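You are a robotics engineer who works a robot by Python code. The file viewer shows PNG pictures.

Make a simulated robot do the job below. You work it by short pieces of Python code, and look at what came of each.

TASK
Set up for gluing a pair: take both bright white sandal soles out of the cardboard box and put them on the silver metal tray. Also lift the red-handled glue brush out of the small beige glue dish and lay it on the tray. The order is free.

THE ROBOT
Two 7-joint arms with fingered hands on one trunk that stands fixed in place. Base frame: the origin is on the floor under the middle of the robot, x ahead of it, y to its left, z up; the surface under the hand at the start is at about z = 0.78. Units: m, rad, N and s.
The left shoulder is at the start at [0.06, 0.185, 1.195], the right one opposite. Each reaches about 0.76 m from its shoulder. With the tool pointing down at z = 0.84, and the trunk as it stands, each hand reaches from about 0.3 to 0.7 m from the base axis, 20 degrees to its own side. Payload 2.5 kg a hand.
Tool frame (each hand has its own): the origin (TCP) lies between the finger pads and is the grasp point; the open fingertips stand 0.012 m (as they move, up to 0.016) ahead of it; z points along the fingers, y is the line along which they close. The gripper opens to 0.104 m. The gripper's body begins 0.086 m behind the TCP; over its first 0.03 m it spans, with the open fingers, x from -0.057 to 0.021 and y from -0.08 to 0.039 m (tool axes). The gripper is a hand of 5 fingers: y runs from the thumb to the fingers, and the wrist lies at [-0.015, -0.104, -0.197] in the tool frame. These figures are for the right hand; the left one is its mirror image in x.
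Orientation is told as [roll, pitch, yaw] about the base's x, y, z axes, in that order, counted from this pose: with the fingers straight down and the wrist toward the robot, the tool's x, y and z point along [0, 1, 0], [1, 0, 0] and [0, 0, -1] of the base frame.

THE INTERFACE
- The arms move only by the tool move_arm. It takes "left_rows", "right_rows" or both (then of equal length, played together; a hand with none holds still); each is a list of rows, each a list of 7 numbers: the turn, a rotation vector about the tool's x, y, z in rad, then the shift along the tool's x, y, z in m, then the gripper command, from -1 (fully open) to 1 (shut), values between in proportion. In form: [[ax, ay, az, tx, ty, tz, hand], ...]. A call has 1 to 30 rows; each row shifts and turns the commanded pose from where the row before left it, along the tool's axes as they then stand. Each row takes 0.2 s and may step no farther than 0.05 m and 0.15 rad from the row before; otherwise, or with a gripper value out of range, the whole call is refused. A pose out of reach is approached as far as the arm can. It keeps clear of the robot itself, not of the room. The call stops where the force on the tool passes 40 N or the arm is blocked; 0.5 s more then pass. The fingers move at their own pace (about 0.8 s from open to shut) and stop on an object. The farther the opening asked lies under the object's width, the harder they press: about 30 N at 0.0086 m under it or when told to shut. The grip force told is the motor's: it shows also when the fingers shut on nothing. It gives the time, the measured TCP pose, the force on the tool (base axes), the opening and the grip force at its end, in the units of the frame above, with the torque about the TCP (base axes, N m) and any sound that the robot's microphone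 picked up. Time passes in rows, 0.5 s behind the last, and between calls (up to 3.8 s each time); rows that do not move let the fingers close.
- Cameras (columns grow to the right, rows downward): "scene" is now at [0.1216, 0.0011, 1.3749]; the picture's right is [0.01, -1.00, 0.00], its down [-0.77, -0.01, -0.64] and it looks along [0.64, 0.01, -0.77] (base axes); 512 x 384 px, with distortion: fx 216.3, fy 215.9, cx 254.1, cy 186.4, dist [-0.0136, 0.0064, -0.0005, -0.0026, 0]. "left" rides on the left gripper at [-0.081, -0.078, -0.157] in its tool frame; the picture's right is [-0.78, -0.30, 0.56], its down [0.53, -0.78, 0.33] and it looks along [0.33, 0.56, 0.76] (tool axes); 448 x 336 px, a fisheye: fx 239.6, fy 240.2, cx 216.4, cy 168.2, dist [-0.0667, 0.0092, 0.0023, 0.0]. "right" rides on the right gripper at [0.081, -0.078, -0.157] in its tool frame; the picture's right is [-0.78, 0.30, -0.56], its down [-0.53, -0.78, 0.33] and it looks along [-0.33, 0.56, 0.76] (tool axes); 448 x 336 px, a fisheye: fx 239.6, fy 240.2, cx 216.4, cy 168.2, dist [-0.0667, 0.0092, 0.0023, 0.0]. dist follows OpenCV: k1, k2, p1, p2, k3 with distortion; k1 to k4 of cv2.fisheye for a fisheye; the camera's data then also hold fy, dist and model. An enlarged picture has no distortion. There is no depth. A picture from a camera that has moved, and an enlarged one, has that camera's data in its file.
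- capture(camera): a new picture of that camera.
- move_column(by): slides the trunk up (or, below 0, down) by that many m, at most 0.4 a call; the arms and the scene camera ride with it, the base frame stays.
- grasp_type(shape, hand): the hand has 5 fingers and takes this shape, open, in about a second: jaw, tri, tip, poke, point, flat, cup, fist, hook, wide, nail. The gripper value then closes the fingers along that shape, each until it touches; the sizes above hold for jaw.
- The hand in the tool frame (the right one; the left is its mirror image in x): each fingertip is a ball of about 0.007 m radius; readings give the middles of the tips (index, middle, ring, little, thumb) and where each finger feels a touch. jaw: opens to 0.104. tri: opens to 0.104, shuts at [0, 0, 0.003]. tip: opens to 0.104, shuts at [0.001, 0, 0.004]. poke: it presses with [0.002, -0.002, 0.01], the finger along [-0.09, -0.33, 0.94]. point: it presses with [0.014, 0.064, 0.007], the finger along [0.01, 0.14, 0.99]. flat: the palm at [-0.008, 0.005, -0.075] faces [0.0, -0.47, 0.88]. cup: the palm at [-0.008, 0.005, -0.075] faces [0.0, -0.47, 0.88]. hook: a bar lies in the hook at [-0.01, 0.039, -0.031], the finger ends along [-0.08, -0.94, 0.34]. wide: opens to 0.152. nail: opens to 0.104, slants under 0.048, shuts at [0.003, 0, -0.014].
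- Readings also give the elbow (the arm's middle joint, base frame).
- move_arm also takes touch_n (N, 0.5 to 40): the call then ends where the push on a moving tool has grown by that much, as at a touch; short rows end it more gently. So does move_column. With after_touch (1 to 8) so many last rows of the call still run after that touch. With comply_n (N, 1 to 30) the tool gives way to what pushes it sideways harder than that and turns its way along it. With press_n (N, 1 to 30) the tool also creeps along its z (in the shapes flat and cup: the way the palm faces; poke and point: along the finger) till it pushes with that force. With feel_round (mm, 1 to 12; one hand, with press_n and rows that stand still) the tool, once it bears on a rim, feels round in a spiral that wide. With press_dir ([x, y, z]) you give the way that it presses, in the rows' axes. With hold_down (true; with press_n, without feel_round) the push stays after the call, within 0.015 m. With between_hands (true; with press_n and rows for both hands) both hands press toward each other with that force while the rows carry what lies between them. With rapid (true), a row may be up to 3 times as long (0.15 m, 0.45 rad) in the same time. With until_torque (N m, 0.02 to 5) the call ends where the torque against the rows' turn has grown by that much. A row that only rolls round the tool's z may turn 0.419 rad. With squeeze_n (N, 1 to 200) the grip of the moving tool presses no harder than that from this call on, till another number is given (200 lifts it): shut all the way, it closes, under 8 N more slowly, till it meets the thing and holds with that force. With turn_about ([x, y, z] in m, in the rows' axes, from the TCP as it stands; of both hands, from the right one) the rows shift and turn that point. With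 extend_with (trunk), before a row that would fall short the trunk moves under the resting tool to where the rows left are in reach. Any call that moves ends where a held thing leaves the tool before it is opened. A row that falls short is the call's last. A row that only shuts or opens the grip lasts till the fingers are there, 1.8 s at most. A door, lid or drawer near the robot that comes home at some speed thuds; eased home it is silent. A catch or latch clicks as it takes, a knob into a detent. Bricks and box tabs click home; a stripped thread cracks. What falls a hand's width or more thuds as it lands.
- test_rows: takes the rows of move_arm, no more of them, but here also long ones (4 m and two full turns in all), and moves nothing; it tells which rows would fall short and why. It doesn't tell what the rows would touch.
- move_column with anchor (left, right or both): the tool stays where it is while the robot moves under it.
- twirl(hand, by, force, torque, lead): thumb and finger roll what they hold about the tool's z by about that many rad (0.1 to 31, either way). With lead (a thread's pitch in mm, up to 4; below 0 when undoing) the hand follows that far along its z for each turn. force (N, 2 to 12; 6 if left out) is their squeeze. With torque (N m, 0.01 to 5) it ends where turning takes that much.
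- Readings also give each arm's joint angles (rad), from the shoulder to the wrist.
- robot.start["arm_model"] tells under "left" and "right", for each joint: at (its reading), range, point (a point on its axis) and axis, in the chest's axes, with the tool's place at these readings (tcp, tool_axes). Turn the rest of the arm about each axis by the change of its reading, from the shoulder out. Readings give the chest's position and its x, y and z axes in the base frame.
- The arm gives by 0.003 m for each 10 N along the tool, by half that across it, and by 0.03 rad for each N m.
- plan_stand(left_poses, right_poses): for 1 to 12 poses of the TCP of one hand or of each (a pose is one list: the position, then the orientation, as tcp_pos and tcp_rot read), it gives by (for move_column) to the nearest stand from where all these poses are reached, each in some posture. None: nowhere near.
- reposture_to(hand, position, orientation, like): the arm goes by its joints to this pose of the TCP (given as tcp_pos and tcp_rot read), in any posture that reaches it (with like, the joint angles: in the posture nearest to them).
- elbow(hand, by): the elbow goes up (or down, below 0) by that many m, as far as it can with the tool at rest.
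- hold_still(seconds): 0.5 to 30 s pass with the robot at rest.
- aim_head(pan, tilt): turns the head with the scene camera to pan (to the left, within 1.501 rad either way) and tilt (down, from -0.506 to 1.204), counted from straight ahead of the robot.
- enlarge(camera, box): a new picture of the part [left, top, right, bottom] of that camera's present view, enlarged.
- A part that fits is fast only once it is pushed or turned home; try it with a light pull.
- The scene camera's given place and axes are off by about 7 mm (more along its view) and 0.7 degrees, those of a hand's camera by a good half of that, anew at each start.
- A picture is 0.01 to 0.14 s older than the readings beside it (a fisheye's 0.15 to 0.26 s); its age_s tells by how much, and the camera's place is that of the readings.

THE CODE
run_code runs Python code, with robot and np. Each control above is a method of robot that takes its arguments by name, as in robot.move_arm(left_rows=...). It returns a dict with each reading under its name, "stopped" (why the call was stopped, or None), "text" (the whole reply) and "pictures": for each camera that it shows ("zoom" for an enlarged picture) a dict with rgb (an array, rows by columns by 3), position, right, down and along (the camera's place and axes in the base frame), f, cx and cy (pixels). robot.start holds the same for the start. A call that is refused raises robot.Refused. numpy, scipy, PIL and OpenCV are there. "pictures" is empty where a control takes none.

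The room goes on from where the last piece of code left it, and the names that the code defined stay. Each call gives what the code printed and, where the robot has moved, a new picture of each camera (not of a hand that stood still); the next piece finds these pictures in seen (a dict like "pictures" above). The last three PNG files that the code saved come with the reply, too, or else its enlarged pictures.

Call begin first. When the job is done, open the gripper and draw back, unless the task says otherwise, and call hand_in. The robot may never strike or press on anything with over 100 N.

Request:
begin()

```text
The code runs in /workdir/runs/start0.
clock: 0.0
left_tcp_pos: [0.4759, 0.2337, 1.1083]
left_tcp_rot: [0.001, 0.001, 0.0]
left_force: [0.2, 0.2, 0.0]
left_moment: [-0.03, -0.02, -0.03]
left_opening: 0.1035
left_gripper_force: 0.1
left_shape: jaw
left_fingertips: [[-0.0057, 0.0581, 0.0031], [0.011, 0.0591, 0.0037], [0.0284, 0.0605, -0.0001], [0.0432, 0.0572, -0.0198], [-0.0005, -0.0587, 0.0026]]
left_joint angles: [1.105, 0.836, -0.487, 1.915, 0.976, -1.854, 0.604]
left_elbow: [0.2362, 0.3787, 1.1276]
right_tcp_pos: [0.4922, -0.1984, 1.1341]
right_tcp_rot: [0.0, -0.001, 0.001]
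right_force: [0.7, -0.1, 0.0]
right_moment: [0.02, 0.0, 0.0]
right_opening: 0.1038
right_gripper_force: 0.1
right_shape: jaw
right_fingertips: [[0.0063, 0.0579, 0.0022], [-0.0111, 0.0599, 0.0036], [-0.0277, 0.0596, 0.0008], [-0.0433, 0.0569, -0.0195], [-0.0005, -0.0593, 0.002]]
right_joint angles: [1.477, 0.871, -0.923, 1.822, -2.0, 1.712, -2.372]
right_elbow: [0.2473, -0.3778, 1.1902]
trunk travel left (down, up): [-0.59, 0.35]
chest position: [-0.0003, 0.0007, 1.1949]
chest axes: [[1.0, -0.0002, 0.0], [0.0002, 1.0, 0.0], [0.0, 0.0, 1.0]]
head pan, tilt: [0.014, 0.881]
at 0 s; pictures: scene, right, left
```

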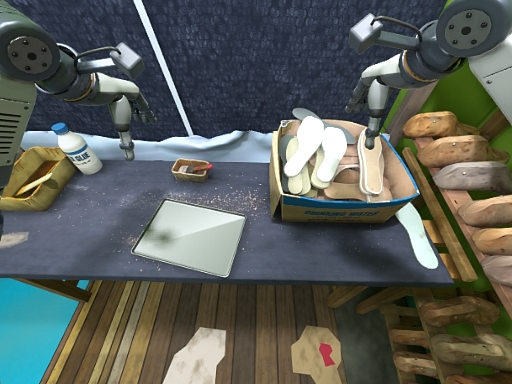

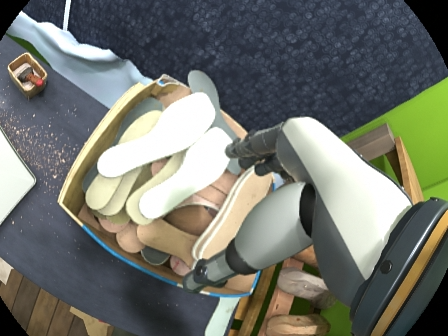

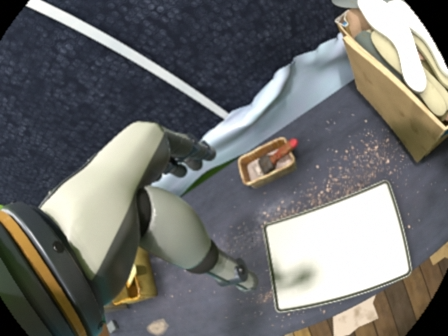

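```python
import numpy as np, cv2
from PIL import Image
print(robot.start.keys())
for k,v in robot.start['pictures'].items():
    print(k,{a:(b if a!='rgb' else b.shape) for a,b in v.items()})
print(robot.start['arm_model'])
r=robot.enlarge(camera='scene',box=[260,95,430,235]); z1=r['pictures']['zoom']
print({a:(b if a!='rgb' else b.shape) for a,b in z1.items()})
r=robot.enlarge(camera='scene',box=[160,140,230,195]); z2=r['pictures']['zoom']
r=robot.enlarge(camera='right',box=[70,70,270,260]); z3=r['pictures']['zoom']
```

```text
dict_keys(['stopped', 'text', 'clock', 'left_tcp_pos', 'left_tcp_rot', 'left_force', 'left_moment', 'left_opening', 'left_gripper_force', 'left_shape', 'left_fingertips', 'left_joint angles', 'left_elbow', 'right_tcp_pos', 'right_tcp_rot', 'right_force', 'right_moment', 'right_opening', 'right_gripper_force', 'right_shape', 'right_fingertips', 'right_joint angles', 'right_elbow', 'trunk travel left (down, up)', 'chest position', 'chest axes', 'head pan, tilt', 'pictures', 'arm_model'])
scene {'position': array([1.2160e-01, 1.1000e-03, 1.3749e+00]), 'right': array([ 0.0136, -0.9999,  0.    ]), 'down': array([-0.7721, -0.0105, -0.6355]), 'along': array([ 0.6354,  0.0086, -0.7721]), 'f': 216.3, 'cx': 254.1, 'cy': 186.4, 'fy': 215.9, 'dist': array([-0.0136,  0.0064, -0.0005, -0.0026,  0.    ]), 'model': 'radial', 'age_s': 0.044, 'rgb': (384, 512, 3)}
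right {'position': array([ 0.4129, -0.1181,  1.2904]), 'right': array([ 0.2968, -0.7756,  0.557 ]), 'down': array([-0.7774, -0.5351, -0.3309]), 'along': array([ 0.5547, -0.3348, -0.7618]), 'f': 239.6, 'cx': 216.4, 'cy': 168.2, 'fy': 240.2, 'dist': array([-0.0667,  0.0092,  0.0023,  0.    ]), 'model': 'fisheye', 'age_s': 0.241, 'rgb': (336, 448, 3)}
left {'position': array([0.3985, 0.152 , 1.2657]), 'right': array([-0.2953, -0.7765, -0.5568]), 'down': array([-0.7776,  0.5339, -0.3322]), 'along': array([ 0.5552,  0.3347, -0.7613]), 'f': 239.6, 'cx': 216.4, 'cy': 168.2, 'fy': 240.2, 'dist': array([-0.0667,  0.0092,  0.0023,  0.    ]), 'model': 'fisheye', 'age_s': 0.241, 'rgb': (336, 448, 3)}
{'left': {'at': [1.10479, 0.83566, -0.4866, 1.91428, 0.97494, -1.85302, 0.60371], 'range': [[-1.15192, 2.96706], [-0.40143, 2.56563], [-2.56563, 2.56563], [0.03491, 2.51327], [-2.86234, 2.86234], [-2.00713, 2.00713], [-3.00197, 3.00197]], 'point': [[0.06, 0.1262, 0.0], [0.06, 0.185, 0.0], [0.1085, 0.2451, -0.0244], [0.2359, 0.379, -0.0687], [0.2906, 0.3455, -0.012], [0.3726, 0.2491, 0.1114], [0.4057, 0.2491, 0.0675]], 'axis': [[0.0, -1.0, 0.0], [0.4494, 0.0, 0.8933], [-0.5991, -0.7418, 0.3014], [0.3756, -0.5928, -0.7124], [-0.464, 0.5451, -0.6983], [-0.4533, -0.8233, -0.3416], [-0.6017, -0.0001, 0.7987]], 'slides': [False, False, False, False, False, False, False], 'tcp': [0.477, 0.2341, -0.0858], 'tool_axes': [[-0.0002, 1.0, -0.0001], [1.0, 0.0002, -0.0001], [-0.0001, -0.0001, -1.0]]}, 'right': {'at': [1.47585, 0.8704, -0.92363, 1.82282, -2.0005, 1.71182, -2.37225], 'range': [[-1.15192, 2.96706], [-0.40143, 2.56563], [-2.56563, 2.56563], [0.03491, 2.51327], [-2.86234, 2.86234], [-2.00713, 2.00713], [-3.00197, 3.00197]], 'point': [[0.06, -0.1262, 0.0], [0.06, -0.185, 0.0], [0.112, -0.2469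, -0.005], [0.2465, -0.3812, -0.0057], [0.3025, -0.3361, 0.0408], [0.388, -0.2144, 0.1364], [0.4211, -0.2144, 0.0924]], 'axis': [[0.0, -1.0, 0.0], [-0.0949, 0.0, -0.9955], [0.6416, -0.7646, -0.0611], [-0.3832, -0.3885, 0.838], [0.4835, 0.6886, 0.5404], [-0.5558, 0.7185, -0.4181], [0.6015, 0.0004, -0.7989]], 'slides': [False, False, False, False, False, False, False], 'tcp': [0.4923, -0.1993, -0.0609], 'tool_axes': [[-0.0002, 1.0, 0.0004], [1.0, 0.0002, -0.0004], [-0.0004, 0.0004, -1.0]]}}
{'position': array([1.2160e-01, 1.1000e-03, 1.3749e+00]), 'right': array([ 0.0136, -0.9999,  0.    ]), 'down': array([-0.7721, -0.0105, -0.6355]), 'along': array([ 0.6354,  0.0086, -0.7721]), 'f': 585.8, 'cx': 6.5, 'cy': 250.3, 'age_s': 0.044, 'rgb': (384, 512, 3)}
at 0 s; pictures: 002_zoom.png, 003_zoom.png, 004_zoom.png
```

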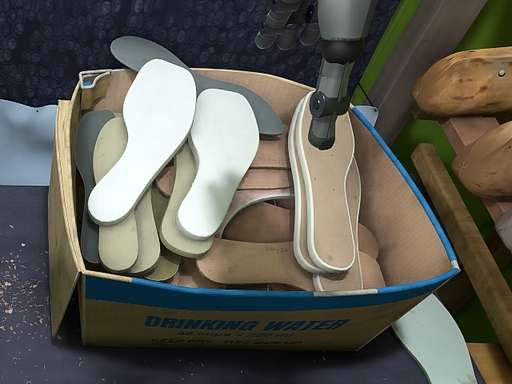

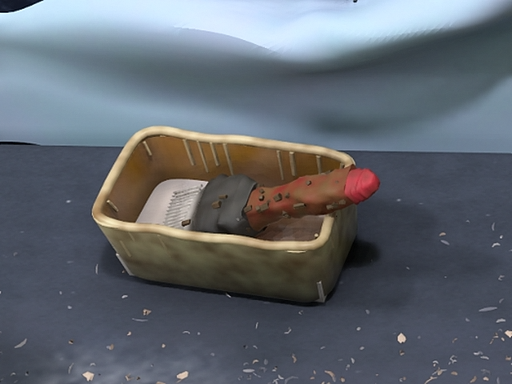

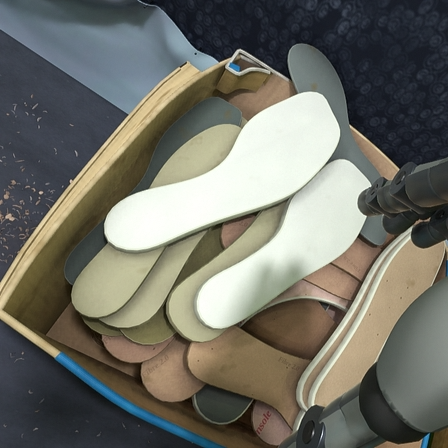

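```python
from scipy.spatial.transform import Rotation as Rot
def ray(p,u,v):
    fy=p.get('fy',p['f'])
    K=np.array([[p['f'],0,p['cx']],[0,fy,p['cy']],[0,0,1.]])
    pt=np.array([[[u,v]]],float)
    if p.get('model')=='fisheye':
        n=cv2.fisheye.undistortPoints(pt,K,np.array(p['dist'],float))[0,0]
    elif p.get('model')=='radial':
        n=cv2.undistortPoints(pt,K,np.array(p['dist'],float))[0,0]
    else:
        n=np.array([(u-p['cx'])/p['f'],(v-p['cy'])/fy])
    d=n[0]*np.array(p['right'])+n[1]*np.array(p['down'])+np.array(p['along'])
    return np.array(p['position']),d/np.linalg.norm(d)
def proj(p,X):
    X=np.atleast_2d(np.array(X,float))-np.array(p['position'])
    c=np.stack([X@p['right'],X@p['down'],X@p['along']],1)
    fy=p.get('fy',p['f'])
    K=np.array([[p['f'],0,p['cx']],[0,fy,p['cy']],[0,0,1.]])
    if p.get('model')=='fisheye':
        o=cv2.fisheye.projectPoints(c.reshape(-1,1,3),np.zeros(3),np.zeros(3),K,np.array(p['dist'],float))[0]
    else:
        o=cv2.projectPoints(c.reshape(-1,1,3),np.zeros(3),np.zeros(3),K,np.array(p.get('dist',np.zeros(5)),float))[0]
    return o.reshape(-1,2)
def onz(p,u,v,z):
    o,d=ray(p,u,v); return o+d*(z-o[2])/d[2]
def tri(*obs):
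    A=np.zeros((3,3));b=np.zeros(3);R=[]
    for p,u,v in obs:
        o,d=ray(p,u,v);M=np.eye(3)-np.outer(d,d);A+=M;b+=M@o;R.append((o,M))
    X=np.linalg.solve(A,b)
    return X.round(4),[round(float(np.linalg.norm(M@(X-o))),4) for o,M in R]
np.set_printoptions(precision=4,suppress=True,linewidth=160)
S0=robot.start['pictures']
def big(p,name,s=2):
    im=Image.fromarray(p['rgb']); im=im.resize((im.width*s,im.height*s),Image.LANCZOS); im.save(name)
r=robot.enlarge(camera='scene',box=[275,105,365,205]); z4=r['pictures']['zoom']
r=robot.enlarge(camera='right',box=[90,85,245,230]); z5=r['pictures']['zoom']
r=robot.enlarge(camera='left',box=[228,125,308,200]); z6=r['pictures']['zoom']
big(z4,'a.png');big(z5,'b.png');big(z6,'c.png')
for z in (z4,z5,z6):print(z['rgb'].shape,z['f'])
for uv in [(164,199),(246,216),(228,277),(132,252)]:
    print(onz(S0['scene'],*uv,0.79))
for uv in [(265,226),(388,181),(411,272),(276,312)]:
    print(onz(S0['left'],*uv,0.79))
```

```text
(384, 512, 3) 823.4
(448, 448, 3) 590.0
(448, 448, 3) 1231.6
[0.5441 0.3076 0.79  ]
[0.4817 0.0314 0.79  ]
[0.2955 0.0712 0.79  ]
[0.3593 0.3462 0.79  ]
[0.5458 0.3025 0.79  ]
[0.4836 0.0269 0.79  ]
[0.2981 0.0681 0.79  ]
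[0.3583 0.3504 0.79  ]
at 0 s; pictures: a.png, b.png, c.png
```

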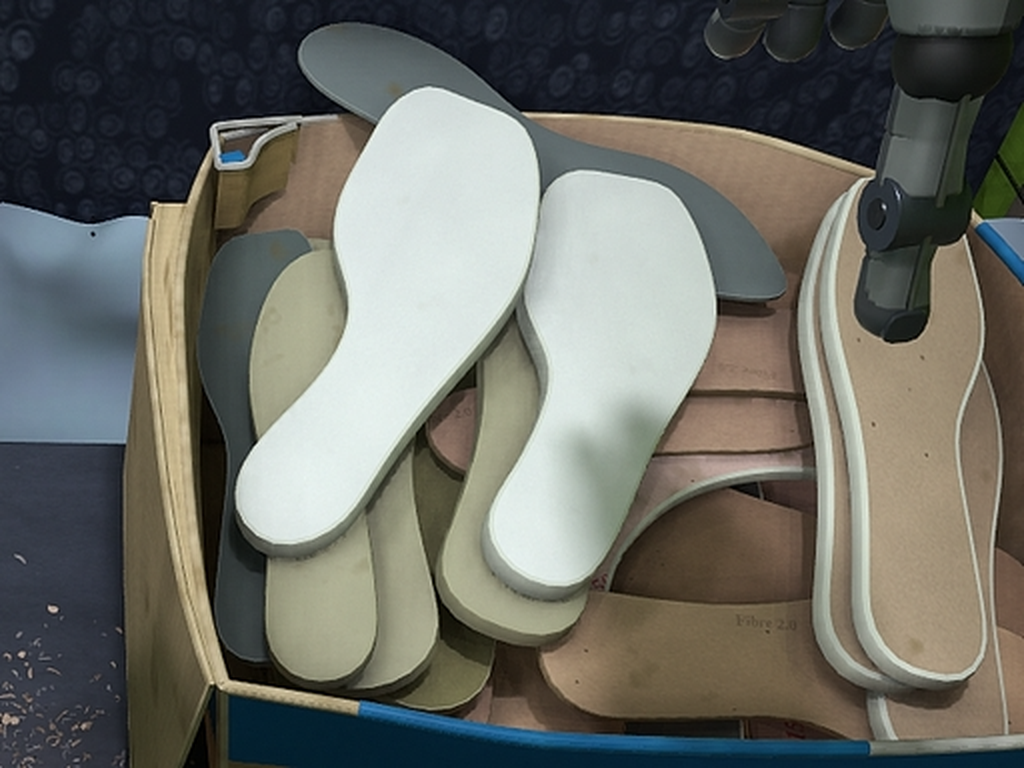

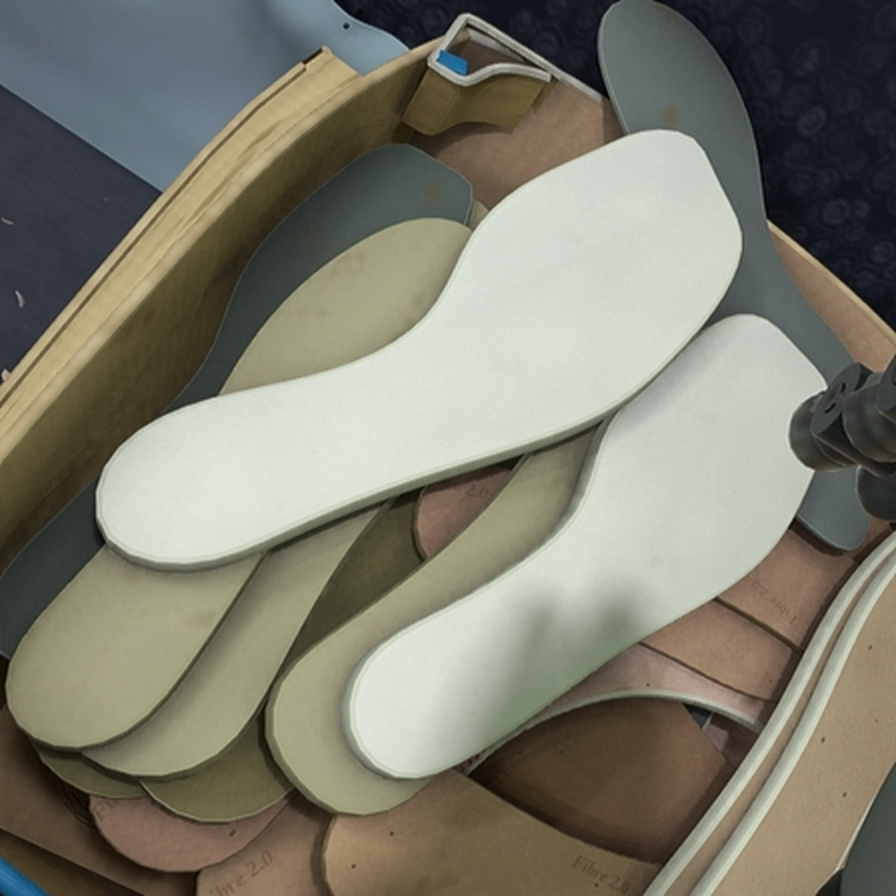

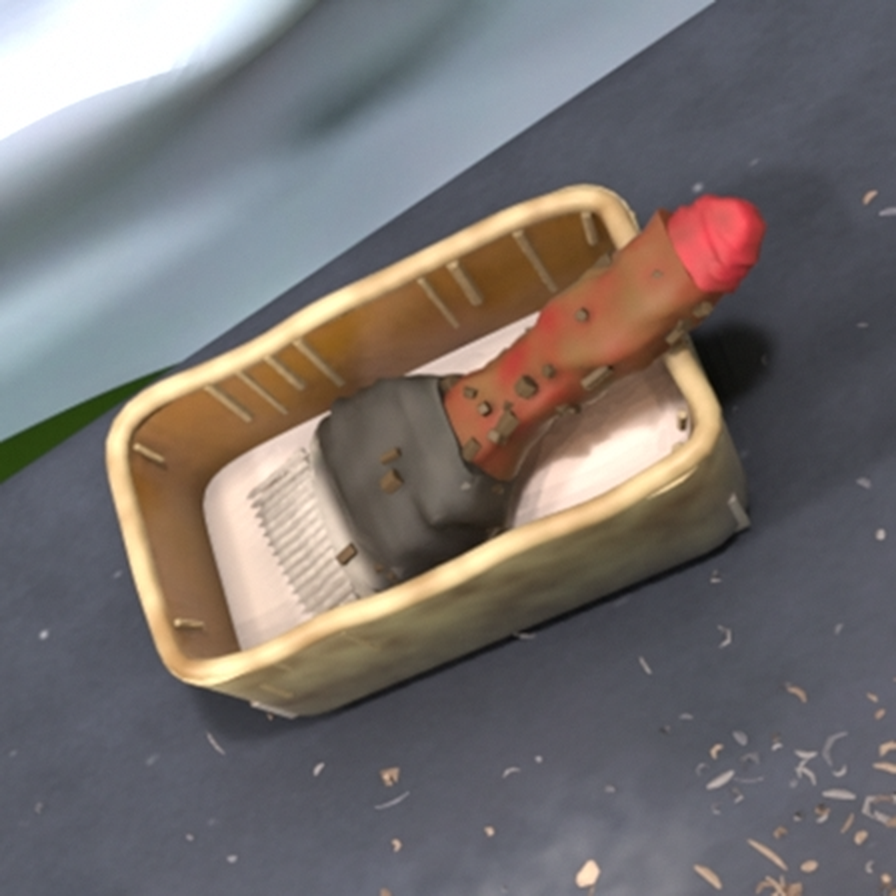

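```python
from scipy.optimize import least_squares, minimize
from scipy.spatial import cKDTree
# hand-traced top outlines (2x pictures)
A_s=np.array([(430,87),(470,97),(510,115),(532,140),(539,185),(536,235),(522,290),(490,335),(450,380),(410,425),(375,478),(345,520),(310,540),(275,543),(248,527),(237,495),(243,462),(270,425),(305,390),(335,355),(347,310),(340,270),(335,230),(345,185),(370,135),(400,100)])/2
A_r=np.array([(660,130),(695,143),(722,190),(742,240),(730,285),(690,340),(645,385),(595,415),(530,440),(450,465),(380,490),(300,525),(230,555),(175,565),(130,553),(103,520),(100,480),(118,447),(165,413),(240,392),(320,373),(380,352),(425,318),(455,268),(485,215),(530,180),(590,152),(630,134)])/2
B_s=np.array([(585,170),(630,175),(665,185),(695,225),(712,275),(716,325),(700,370),(670,420),(645,470),(622,525),(598,570),(565,586),(525,580),(497,555),(489,522),(502,480),(528,440),(547,395),(545,350),(527,310),(525,280),(540,210),(555,180)])/2
B_r=np.array([(750,314),(780,328),(820,375),(822,430),(810,480),(785,535),(745,578),(690,612),(630,648),(560,695),(500,738),(455,768),(415,778),(378,765),(355,730),(356,685),(385,645),(440,612),(500,577),(555,535),(590,485),(603,440),(620,405),(700,335),(725,318)])/2
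def dens(P,n=20):
    Q=np.vstack([P,P[:1]]);return np.vstack([np.linspace(Q[i],Q[i+1],n,endpoint=False) for i in range(len(P))])
def onpl(p,P,a,c0):
    out=[]
    for u,v in P:
        o,d=ray(p,u,v)
        n=np.array([-a[1],-a[2],1]); t=(a[0]-a[1]*c0[0]-a[2]*c0[1]-n@o)/(n@d); out.append(o+t*d)
    return np.array(out)
def fitpl(p1,P1,p2,P2,c0,z0=0.95):
    def res(a):
        X1=onpl(p1,P1,a,c0);X2=onpl(p2,P2,a,c0)
        return np.r_[cKDTree(dens(X2)).query(X1)[0],cKDTree(dens(X1)).query(X2)[0]]
    best=min((least_squares(res,[z,0,0],diff_step=1e-3,x_scale=[.01,.1,.1]) for z in (0.88,0.92,0.96,1.0)),key=lambda s:s.cost)
    return best.x,np.sqrt(np.mean(best.fun**2)),onpl(p1,P1,best.x,c0),onpl(p2,P2,best.x,c0)
aA,e,XA,XA2=fitpl(z4,A_s,z5,A_r,(0.55,-0.13));print(aA,e);print(XA)
aB,e,XB,XB2=fitpl(z4,B_s,z5,B_r,(0.55,-0.2));print(aB,e);print(XB)
print('brush tip',tri((z2,366,183),(z6,730/2,232/2)))
print('collar',tri((z2,252,205),(z6,465/2,435/2)))
print('bit',tri((z2,186,223),(z6,347/2,553/2)))
print('bit',tri((z2,217,205),(z6,391/2,481/2)))
print('bit',tri((z2,278,198),(z6,527/2,386/2)))
print('bit',tri((z2,298,206),(z6,597/2,377/2)))
print('dish corners',tri((z2,97,215),(z6,190/2,675/2)),tri((z2,145,131),(z6,120/2,420/2)),tri((z2,322,243),(z6,710/2,440/2)),tri((z2,350,158),(z6,600/2,195/2)))
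print('dish bottom',tri((z2,322,298),(z6,745/2,525/2)))
print('tray',tri((S0['scene'],164,199),(S0['left'],265,226)),tri((S0['scene'],246,216),(S0['left'],388,181)),tri((S0['scene'],228,277),(S0['left'],411,272)),tri((S0['scene'],132,252),(S0['left'],276,312)))
print('box corner', tri((z1,82,273),(z3,0,320)), tri((z4,232/2,158/2),(z5,452/2,62/2)))
```

```text
[0.902  0.1959 0.2252] 0.0043117313788532344
[[ 0.8088 -0.1881  0.9396]
 [ 0.8079 -0.2077  0.935 ]
 [ 0.8018 -0.2266  0.9296]
 [ 0.7886 -0.2356  0.925 ]
 [ 0.761  -0.2349  0.9197]
 [ 0.7302 -0.2288  0.915 ]
 [ 0.6965 -0.2172  0.9111]
 [ 0.668  -0.1986  0.9097]
 [ 0.64   -0.1773  0.909 ]
 [ 0.6134 -0.157   0.9083]
 [ 0.5846 -0.1393  0.9067]
 [ 0.5626 -0.125   0.9056]
 [ 0.5509 -0.11    0.9067]
 [ 0.5469 -0.0959  0.9091]
 [ 0.552  -0.0856  0.9124]
 [ 0.5656 -0.0821  0.9158]
 [ 0.5813 -0.0854  0.9182]
 [ 0.6011 -0.0975  0.9193]
 [ 0.6213 -0.1134  0.9197]
 [ 0.6419 -0.1278  0.9205]
 [ 0.6667 -0.1351  0.9237]
 [ 0.6877 -0.1339  0.9281]
 [ 0.7095 -0.1336  0.9324]
 [ 0.7367 -0.1405  0.9362]
 [ 0.7701 -0.1552  0.9394]
 [ 0.7962 -0.1722  0.9407]]
[ 0.9118 -0.0395 -0.0437] 0.0022047920860935825
[[ 0.7939 -0.2667  0.9051]
 [ 0.7886 -0.2867  0.9061]
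 [ 0.7795 -0.3008  0.9071]
 [ 0.747  -0.3062  0.9086]
 [ 0.7093 -0.3038  0.91  ]
 [ 0.6742 -0.2961  0.9111]
 [ 0.6447 -0.2816  0.9116]
 [ 0.614  -0.2616  0.9119]
 [ 0.5848 -0.2446  0.9124]
 [ 0.5546 -0.2287  0.9129]
 [ 0.5312 -0.2144  0.9132]
 [ 0.5234 -0.2006  0.9129]
 [ 0.5268 -0.1867  0.9121]
 [ 0.5399 -0.1788  0.9113]
 [ 0.5576 -0.179   0.9106]
 [ 0.5808 -0.1882  0.9101]
 [ 0.6038 -0.2028  0.9098]
 [ 0.6311 -0.2159  0.9093]
 [ 0.6602 -0.2209  0.9083]
 [ 0.6877 -0.2187  0.9072]
 [ 0.7092 -0.222   0.9065]
 [ 0.7621 -0.2392  0.9051]
 [ 0.7862 -0.251   0.9047]]
brush tip (array([0.6462, 0.1558, 0.8455]), [0.0013, 0.0013])
collar (array([0.6565, 0.2205, 0.8177]), [0.0008, 0.0008])
bit (array([0.6539, 0.2563, 0.8065]), [0.0011, 0.0011])
bit (array([0.6572, 0.2387, 0.8167]), [0.0009, 0.0009])
bit (array([0.652 , 0.2039, 0.828 ]), [0.0013, 0.0013])
bit (array([0.6427, 0.1912, 0.8322]), [0.0015, 0.0015])
dish corners (array([0.6366, 0.2917, 0.8298]), [0.0006, 0.0006]) (array([0.7028, 0.2841, 0.825 ]), [0.0011, 0.0011]) (array([0.6232, 0.1788, 0.8251]), [0.0002, 0.0002]) (array([0.68  , 0.1719, 0.8289]), [0.0007, 0.0007])
dish bottom (array([0.6229, 0.1852, 0.7841]), [0.0007, 0.0007])
tray (array([0.5445, 0.3047, 0.7908]), [0.0026, 0.0026]) (array([0.4817, 0.0295, 0.7928]), [0.0023, 0.0023]) (array([0.2969, 0.0696, 0.7888]), [0.002, 0.002]) (array([0.359 , 0.3482, 0.7903]), [0.002, 0.002])
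box corner (array([ 0.4596, -0.0678,  0.9302]), [0.0018, 0.0018]) (array([ 0.7735, -0.0912,  0.9281]), [0.0044, 0.0044])
at 0 s; pictures: none, as the robot has not moved
```

```python
R0=np.array([[0,1,0],[1,0,0],[0,0,-1.]]).T
def rpy2R(r): return Rot.from_euler('xyz',r).as_matrix()@R0
def R2rpy(R): return Rot.from_matrix(R@R0.T).as_euler('xyz')
ST=dict(robot.start)
def upd(r):
    for k,v in r.items():
        if k!='pictures': ST[k]=v
    return r
def pose(h): return np.array(ST[h+'_tcp_pos'],float),rpy2R(ST[h+'_tcp_rot'])
def mkrows(p0,Ra,p1,Rb,g,step=0.03,astep=0.1,n=None):
    rv=Rot.from_matrix(Ra.T@Rb).as_rotvec()
    if n is None: n=max(1,int(np.ceil(max(np.linalg.norm(p1-p0)/step,np.linalg.norm(rv)/astep))))
    rows=[];R=Ra.copy()
    for i in range(n):
        rows.append([*(rv/n),*(R.T@(p1-p0)/n),g]); R=R@Rot.from_rotvec(rv/n).as_matrix()
    return [[float(x) for x in r] for r in rows]
G={'left':-1.0,'right':-1.0}
def show(h):
    print(h,'pos',ST[h+'_tcp_pos'],'rpy',np.degrees(ST[h+'_tcp_rot']).round(1),'F',ST[h+'_force'],'M',ST[h+'_moment'],'open',ST[h+'_opening'],'gf',ST[h+'_gripper_force'],'stop',ST['stopped'])
def goto(h,p=None,R=None,g=None,step=0.03,astep=0.1,quiet=False,**kw):
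    p0,Ra=pose(h)
    p=p0 if p is None else np.array(p,float); R=Ra if R is None else R
    if g is not None: G[h]=g
    rows=mkrows(p0,Ra,p,R,G[h],step,astep)
    for i in range(0,len(rows),30):
        r=upd(robot.move_arm(**{h+'_rows':rows[i:i+30]},**kw))
        if r['stopped']: break
    if not quiet: show(h)
    return r
def Ryt(yaw,tilt=0,lean=0):
    # yaw about base z, then tilt about tool y, lean about tool x (deg)
    return rpy2R([0,0,np.radians(yaw)])@Rot.from_euler('y',tilt,degrees=True).as_matrix()@Rot.from_euler('x',lean,degrees=True).as_matrix()
AM=robot.start['arm_model']
def fk(h,q):
    m=AM[h];R=np.eye(3);t=np.zeros(3);pts=[]
    for i in range(7):
        a=np.array(m['axis'][i]);a=a/np.linalg.norm(a);p=np.array(m['point'][i])
        pts.append(R@p+t)
        Ri=Rot.from_rotvec(a*(q[i]-m['at'][i])).as_matrix()
        t=R@(p-Ri@p)+t;R=R@Ri
    return R@np.array(m['tcp'])+t,R@np.array(m['tool_axes']).T,np.array(pts)
def ik(h,p,R,cz=1.195,q0=None,tries=6):
    m=AM[h];lo,hi=np.array(m['range']).T;lo=lo+0.05;hi=hi-0.05
    pc=np.array(p)-[0,0,cz];rng=np.random.default_rng(0);best=None
    for k in range(tries):
        s=np.clip(np.array(q0 if q0 is not None else m['at'])+(rng.normal(0,0.7,7) if k else 0),lo+1e-3,hi-1e-3)
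        def res(q):
            a,b,_=fk(h,q);return np.r_[a-pc,0.2*Rot.from_matrix(b.T@R).as_rotvec(),0.0005*(q-s)]
        o=least_squares(res,s,bounds=(lo,hi),max_nfev=60);e=np.linalg.norm(o.fun[:6])
        if best is None or e<best[0]: best=(e,o.x)
        if e<5e-4:break
    return best
r=robot.enlarge(camera='scene',box=[125,185,255,285]); z7=r['pictures']['zoom']
r=robot.enlarge(camera='left',box=[255,165,425,325]); z8=r['pictures']['zoom']
big(z7,'a.png');big(z8,'b.png')
print(Ryt(68,20))
```

```text
[[-0.8713  0.3746 -0.3171]
 [ 0.352   0.9272  0.1281]
 [ 0.342   0.     -0.9397]]
at 0 s; pictures: a.png, b.png
```

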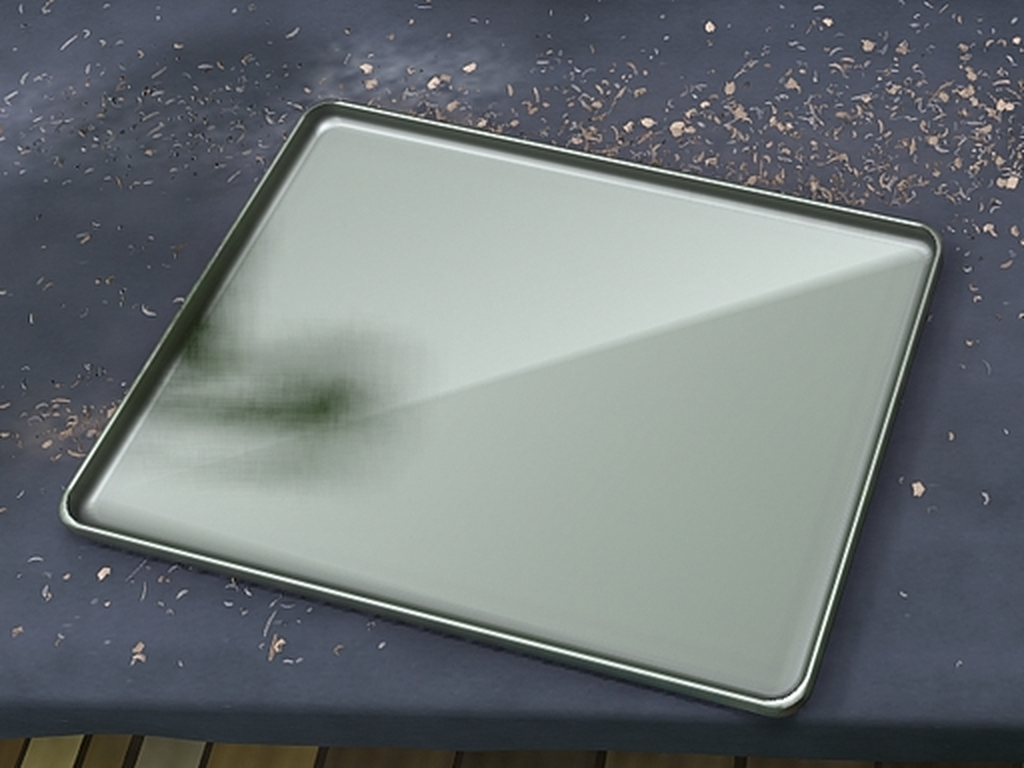

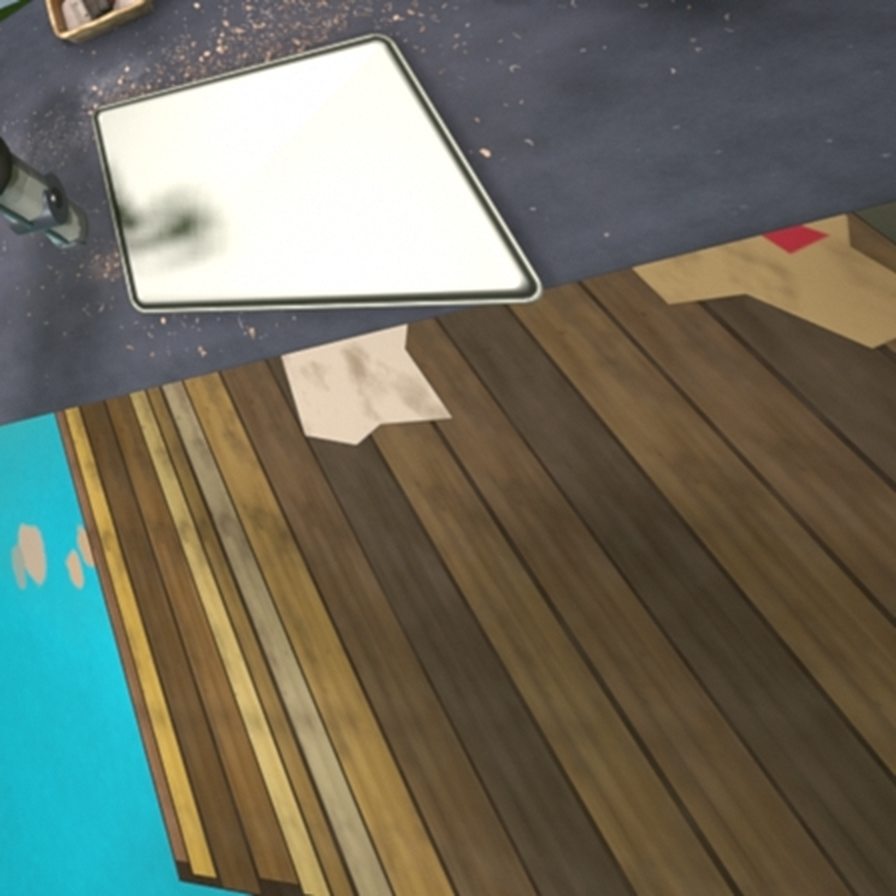

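```python
T1=np.array([onz(z7,u/2,v/2,0.792) for u,v in [(314,98),(946,230),(800,716),(55,522)]]);print(T1)
T2=np.array([onz(z8,u/2,v/2,0.792) for u,v in [(93,110),(386,33),(547,297),(134,312)]]);print(T2)
for T in (T1,T2): print([np.linalg.norm(T[i]-T[(i+1)%4]).round(4) for i in range(4)],T.mean(0))
for cz in (1.195,1.1):
  for t in (0,-10,-20,-30):
    print(cz,t,'pick',round(ik('right',(0.63,-0.15,0.91),Ryt(62,t),cz,tries=3)[0],4),
      'place toe right',[round(ik('right',p,Ryt(-13,t),cz,tries=3)[0],4) for p in [(0.47,0.2,0.79),(0.38,0.22,0.79)]],
      'place toe left',[round(ik('right',p,Ryt(167,t),cz,tries=4)[0],4) for p in [(0.46,0.15,0.79),(0.37,0.17,0.79)]])
r=goto('right',(0.55,-0.16,1.08),Ryt(62,-15))
print(r['text'])
```

```text
[[0.5476 0.308  0.792 ]
 [0.4839 0.0287 0.792 ]
 [0.2913 0.0714 0.792 ]
 [0.3553 0.349  0.792 ]]
[[0.5478 0.3035 0.792 ]
 [0.4857 0.0264 0.792 ]
 [0.2957 0.0683 0.792 ]
 [0.3555 0.3495 0.792 ]]
[np.float64(0.2865), np.float64(0.1973), np.float64(0.2849), np.float64(0.1967)] [0.4195 0.1893 0.792 ]
[np.float64(0.284), np.float64(0.1946), np.float64(0.2875), np.float64(0.1977)] [0.4212 0.1869 0.792 ]
1.195 0 pick 0.0879 place toe right [np.float64(0.0325), np.float64(0.0318)] place toe left [np.float64(0.0719), np.float64(0.0394)]
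1.195 -10 pick 0.0621 place toe right [np.float64(0.0546), np.float64(0.0539)] place toe left [np.float64(0.0558), np.float64(0.0204)]
1.195 -20 pick 0.036 place toe right [np.float64(0.0769), np.float64(0.0767)] place toe left [np.float64(0.0425), np.float64(0.0039)]
1.195 -30 pick 0.0098 place toe right [np.float64(0.0994), np.float64(0.0996)] place toe left [np.float64(0.0328), np.float64(0.0001)]
1.1 0 pick 0.0987 place toe right [np.float64(0.0216), np.float64(0.0276)] place toe left [np.float64(0.0566), np.float64(0.0246)]
1.1 -10 pick 0.0742 place toe right [np.float64(0.0444), np.float64(0.0501)] place toe left [np.float64(0.0392), np.float64(0.0042)]
1.1 -20 pick 0.0494 place toe right [np.float64(0.0672), np.float64(0.073)] place toe left [np.float64(0.0241), np.float64(0.0)]
1.1 -30 pick 0.0244 place toe right [np.float64(0.09), np.float64(0.0959)] place toe left [np.float64(0.0121), np.float64(0.0)]
right pos [0.5245, -0.1774, 1.1035] rpy [-8.7 -1.9 35.3] F [-0.8, -0.2, 0.5] M [0.0, -0.03, 0.0] open 0.1037 gf 0.0 stop None
clock: 2.1
left_tcp_pos: [0.4761, 0.2336, 1.1084]
left_tcp_rot: [0.001, 0.001, 0.0]
left_force: [-0.8, 0.2, 0.2]
left_moment: [0.02, 0.02, 0.03]
left_opening: 0.1035
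left_gripper_force: 0.0
left_shape: jaw
left_fingertips: [[-0.0057, 0.0581, 0.0031], [0.011, 0.0591, 0.0037], [0.0284, 0.0605, -0.0001], [0.0432, 0.0572, -0.0198], [-0.0005, -0.0587, 0.0026]]
left_joint angles: [1.091, 0.838, -0.485, 1.92, 0.97, -1.845, 0.604]
left_elbow: [0.2324, 0.3785, 1.1301]
right_tcp_pos: [0.5245, -0.1774, 1.1035]
right_tcp_rot: [-0.152, -0.033, 0.616]
right_force: [-0.8, -0.2, 0.5]
right_moment: [0.0, -0.03, 0.0]
right_opening: 0.1037
right_gripper_force: 0.0
right_shape: jaw
right_fingertips: [[0.0063, 0.0579, 0.0022], [-0.0111, 0.0599, 0.0036], [-0.0277, 0.0596, 0.0008], [-0.0433, 0.0569, -0.0195], [-0.0005, -0.0593, 0.002]]
right_joint angles: [1.738, 0.941, -1.442, 1.693, -1.677, 1.166, -3.011]
right_elbow: [0.2331, -0.3921, 1.2313]
right hand out of reach, approached as far as the arm can: row 8 (row 8: joint 7 at its end (1 is at the shoulder); short by 0.007 m and 0.087 rad)
right joints allow a turn about the tool's z of: [2.793, 0.0]
trunk travel left (down, up): [-0.59, 0.35]
chest position: [-0.0005, 0.0004, 1.1984]
chest axes: [[1.0, 0.0, 0.0], [0.0, 1.0, 0.0001], [0.0, -0.0001, 1.0]]
head pan, tilt: [0.014, 0.881]
at 2 s; pictures: scene, right
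```

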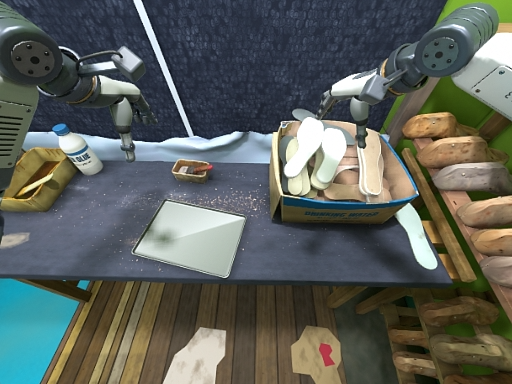

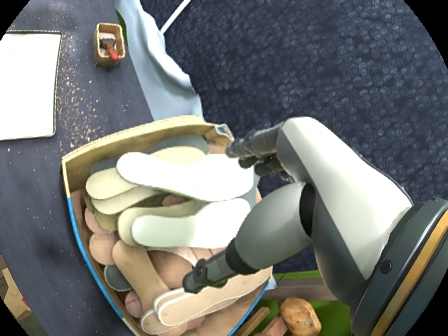

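```python
r=robot.enlarge(camera='right',box=[105,125,270,275]); z9=r['pictures']['zoom']
big(z9,'a.png')
def rodr(a,t):
    K=np.array([[0,-a[2],a[1]],[a[2],0,-a[0]],[-a[1],a[0],0]]);return np.eye(3)+np.sin(t)*K+(1-np.cos(t))*K@K
AX={h:np.array(AM[h]['axis'])/np.linalg.norm(AM[h]['axis'],axis=1)[:,None] for h in AM}
PT={h:np.array(AM[h]['point']) for h in AM}
def fkj(h,q):
    m=AM[h];R=np.eye(3);t=np.zeros(3);pts=[];ax=[]
    for i in range(7):
        p=PT[h][i];pts.append(R@p+t);ax.append(R@AX[h][i])
        Ri=rodr(AX[h][i],q[i]-m['at'][i]);t=R@(p-Ri@p)+t;R=R@Ri
    x=R@np.array(m['tcp'])+t;pts=np.array(pts);ax=np.array(ax)
    return x,R@np.array(m['tool_axes']).T,pts,np.vstack([np.cross(ax,x-pts).T,0.2*ax.T])
def ik1(h,p,R,cz,q,it=60,mar=0.06):
    lo,hi=np.array(AM[h]['range']).T;lo=lo+mar;hi=hi-mar;pc=np.array(p)-[0,0,cz];q=np.clip(np.array(q,float),lo,hi)
    for k in range(it):
        x,Rr,pts,J=fkj(h,q);e=np.r_[pc-x,0.2*cv2.Rodrigues(R@Rr.T)[0].ravel()]
        if np.linalg.norm(e)<2e-4:break
        dq=J.T@np.linalg.solve(J@J.T+4e-4*np.eye(6),e)
        bl=((q<=lo)&(dq<0))|((q>=hi)&(dq>0))
        if bl.any():
            J=J.copy();J[:,bl]=0;dq=J.T@np.linalg.solve(J@J.T+4e-4*np.eye(6),e)
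        dq*=min(1,0.4/np.abs(dq).max());q=np.clip(q+dq,lo,hi)
    return float(np.linalg.norm(e)),q
def ik(h,p,R,cz=1.195,tries=8,allsol=False):
    rng=np.random.default_rng(0);out=[]
    for k in range(tries):
        q=np.r_[np.array([1.0,0.7,-0.6,1.3])+rng.normal(0,0.35,4),rng.uniform(-2.5,2.5),(-1)**k*1.2,rng.uniform(-2.5,2.5)]
        out.append(ik1(h,p,R,cz,q))
        if out[-1][0]<3e-4 and not allsol:break
    out.sort(key=lambda a:a[0])
    return out if allsol else out[0]
def wrist(h,p,R): return np.array(p)+R@np.array([-0.015 if h=='right' else 0.015,-0.104,-0.197])
for t in (0,-10,-20,-30,-40):
    R=Ryt(62,t);p=(0.63,-0.15,0.91);w=wrist('right',p,R)
    e,q=ik('right',p,R,1.15);print(t,w,np.linalg.norm(w-[0.06,-0.185,1.15]),round(e,4),q)
print(fkj('right',ST['right_joint angles'])[0]+ST['chest position'])
```

```text
0 [ 0.5944 -0.2489  1.107 ] 0.539937081276193 0.0055 [ 1.4609  0.1866 -1.173   0.1503  1.7881 -1.2484 -1.2433]
-10 [ 0.564  -0.2327  1.1066] 0.50812160529238 0.0001 [ 1.2806 -0.2111  0.9714  0.7496  2.7916  1.4894  1.6054]
-20 [ 0.5341 -0.2168  1.1002] 0.4777924375756051 0.0 [ 1.2226  0.5332 -1.0635  1.0606  1.332  -0.9928 -0.8192]
-30 [ 0.5057 -0.2017  1.0881] 0.4502607581690957 0.0002 [ 1.1594  0.6079 -1.0904  1.2755  1.1166 -0.8817 -0.6779]
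-40 [ 0.4795 -0.1878  1.0706] 0.42697930469433304 0.0 [ 1.0791  0.6472 -1.0853  1.4293  0.845  -0.8094 -0.546 ]
[ 0.5244 -0.1774  1.103 ]
at 2 s; pictures: a.png
```

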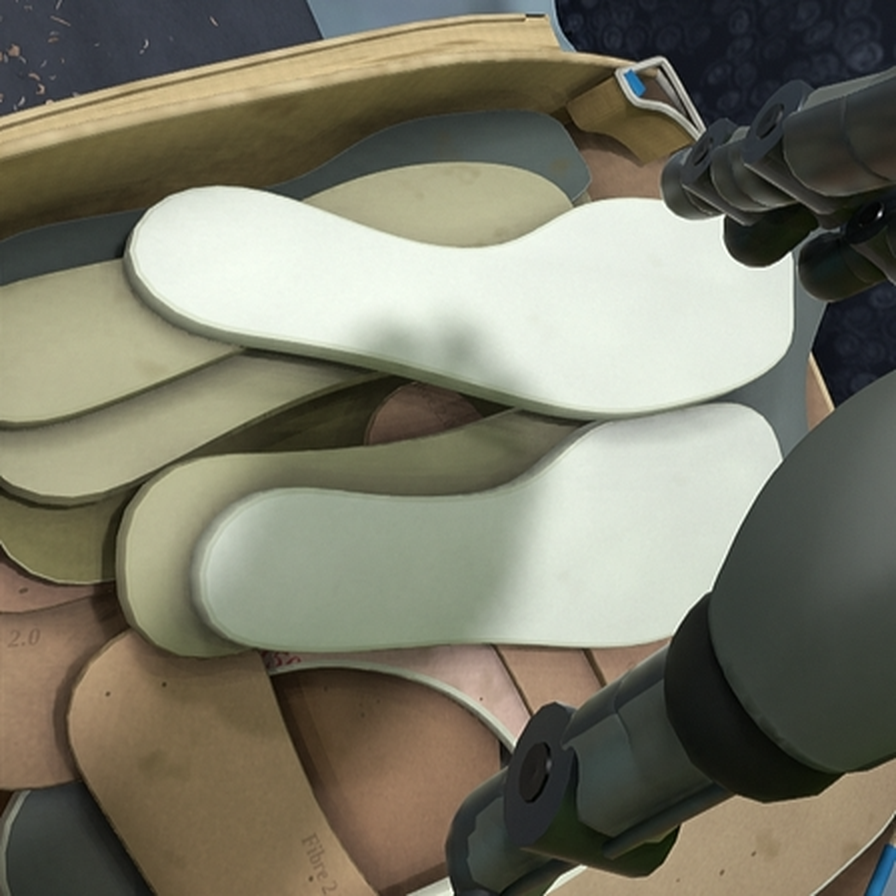

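```python
A_9=np.array([(793,265),(793,330),(778,360),(740,385),(680,403),(610,412),(550,405),(490,388),(430,368),(350,348),(270,336),(210,324),(165,303),(137,272),(133,240),(150,208),(185,188),(230,186),(280,196),(340,218),(400,237),(460,247),(510,242),(550,221),(590,202),(650,198)])/2
B_9=np.array([(670,638),(610,647),(520,644),(420,643),(330,647),(265,644),(222,625),(201,590),(206,545),(235,508),(280,490),(330,490),(400,497),(470,496),(520,480),(560,452),(597,424),(700,405),(745,408),(770,425),(780,455)])/2
def fitpl3(ref,others,c0,starts):
    def res(a):
        X1=onpl(*ref,a,c0);T=cKDTree(dens(X1,40))
        return np.concatenate([T.query(onpl(p,P,a,c0))[0] for p,P in others])
    best=min((minimize(lambda a:np.mean(res(a)**2)*1e6,s,method='Nelder-Mead',options=dict(initial_simplex=np.array(s)+np.vstack([np.zeros(3),np.diag([.01,.1,.1])]))) for s in starts),key=lambda s:s.fun)
    return best.x,np.sqrt(best.fun)
cA=(0.6,-0.13);cB=(0.6,-0.22)
starts=[[0.92,0,0],[0.95,0.2,0],[0.97,0.2,-0.2]]
for nm,ref,oth,c in [('A s+r',(z4,A_s),[(z5,A_r)],cA),('A s+9',(z4,A_s),[(z9,A_9)],cA),('A r+9',(z5,A_r),[(z9,A_9)],cA),('A all',(z4,A_s),[(z5,A_r),(z9,A_9)],cA),
   ('B s+r',(z4,B_s),[(z5,B_r)],cB),('B s+9',(z4,B_s),[(z9,B_9)],cB),('B r+9',(z5,B_r),[(z9,B_9)],cB),('B all',(z4,B_s),[(z5,B_r),(z9,B_9)],cB)]:
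    print(nm,*fitpl3(ref,oth,c,starts))
print('blue tag',tri((z4,232/2,158/2),(z5,452/2,62/2)),tri((z9,635/2,82/2),(z5,452/2,62/2)),tri((z4,232/2,158/2),(z9,635/2,82/2)))
print(z5['position'],z9['position'])
```

```text
A s+r [0.9114 0.2167 0.3014] 4.413883647725887
A s+9 [0.9249 0.3014 0.2883] 7.889382909380938
A r+9 [ 0.9569  0.1403 -0.0975] 0.776704552991851
A all [0.9162 0.2448 0.3078] 6.583460263945623
B s+r [ 0.9119 -0.024   0.0511] 2.3224163168061076
B s+9 [0.9054 0.2536 0.8254] 5.56409044259455
B r+9 [ 0.9602  0.0147 -0.0205] 1.5794633758299352
B all [0.9108 0.0835 0.327 ] 4.591972939470093
blue tag (array([ 0.7735, -0.0912,  0.9281]), [0.0044, 0.0044]) (array([ 0.7394, -0.0911,  0.9664]), [0.0, 0.0]) (array([ 0.7581, -0.0898,  0.9429]), [0.0069, 0.0069])
[ 0.4129 -0.1181  1.2904] [ 0.3964 -0.1412  1.2406]
at 2 s; pictures: none, as the robot has not moved
```

```python
for cz in (1.195,1.05):
  for t in (0,-10,-20,-30):
    print(cz,t,
      'toe right',[round(ik('right',p,Ryt(-13,t),cz,tries=4)[0],4) for p in [(0.47,0.2,0.79),(0.38,0.22,0.79)]],
      'toe left',[round(ik('right',p,Ryt(167,t),cz,tries=4)[0],4) for p in [(0.46,0.15,0.79),(0.37,0.17,0.79)]])
V={}
def snap(name,cam,box=None):
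    if box is None: p=robot.capture(camera=cam)['pictures'][cam]
    else: p=robot.enlarge(camera=cam,box=box)['pictures']['zoom']
    p=dict(p);p['cam']=cam;V[name]=p;return p
for n,p,c in [('z1',z1,'scene'),('z2',z2,'scene'),('z3',z3,'right'),('z4',z4,'scene'),('z5',z5,'right'),('z6',z6,'left'),('z7',z7,'scene'),('z8',z8,'left'),('z9',z9,'right')]:
    p['cam']=c;V[n]=p
def zoomat(name,cam,X,half=70):
    full=robot.capture(camera=cam)['pictures'][cam]
    u,v=proj(full,X)[0];H,W=full['rgb'].shape[:2]
    hx=half*(4/3 if cam=='scene' else 1)
    return snap(name,cam,[int(max(0,u-hx)),int(max(0,v-half)),int(min(W,u+hx)),int(min(H,v+half))])
Rv=Ryt(10,-15)
goto('right',(0.50,-0.27,1.12),Rv); zoomat('r1','right',(0.64,-0.18,0.95),85)
goto('right',(0.50,-0.13,1.12),Rv); zoomat('r2','right',(0.64,-0.18,0.95),85)
goto('right',(0.60,-0.25,1.12),Rv); zoomat('r3','right',(0.64,-0.18,0.95),95)
for n in ('r1','r2','r3'): big(V[n],n+'.png')
```

```text
1.195 0 toe right [0.039, 0.0413] toe left [0.1171, 0.0401]
1.195 -10 toe right [0.0679, 0.0817] toe left [0.0614, 0.021]
1.195 -20 toe right [0.0898, 0.1053] toe left [0.0468, 0.0043]
1.195 -30 toe right [0.1117, 0.1156] toe left [0.0346, 0.0001]
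1.05 0 toe right [0.0206, 0.0478] toe left [0.0529, 0.0214]
1.05 -10 toe right [0.0541, 0.0735] toe left [0.0348, 0.0005]
1.05 -20 toe right [0.0827, 0.0917] toe left [0.0188, 0.0002]
1.05 -30 toe right [0.107, 0.1037] toe left [0.0056, 0.0]
right pos [0.4997, -0.2706, 1.1197] rpy [-14.7  -0.1   9.7] F [-0.4, 0.9, -0.2] M [0.01, -0.01, 0.01] open 0.1037 gf 0.0 stop None
right pos [0.4991, -0.1305, 1.1175] rpy [-15.   -0.1  10.1] F [-0.9, 0.0, -0.3] M [0.02, 0.0, -0.01] open 0.1037 gf 0.0 stop None
right pos [0.6002, -0.2493, 1.123] rpy [-15.    0.2  10.3] F [-0.6, 0.2, 0.2] M [-0.02, 0.0, 0.0] open 0.1037 gf 0.1 stop None
at 7 s; pictures: scene, right, r1.png, r2.png, r3.png
```

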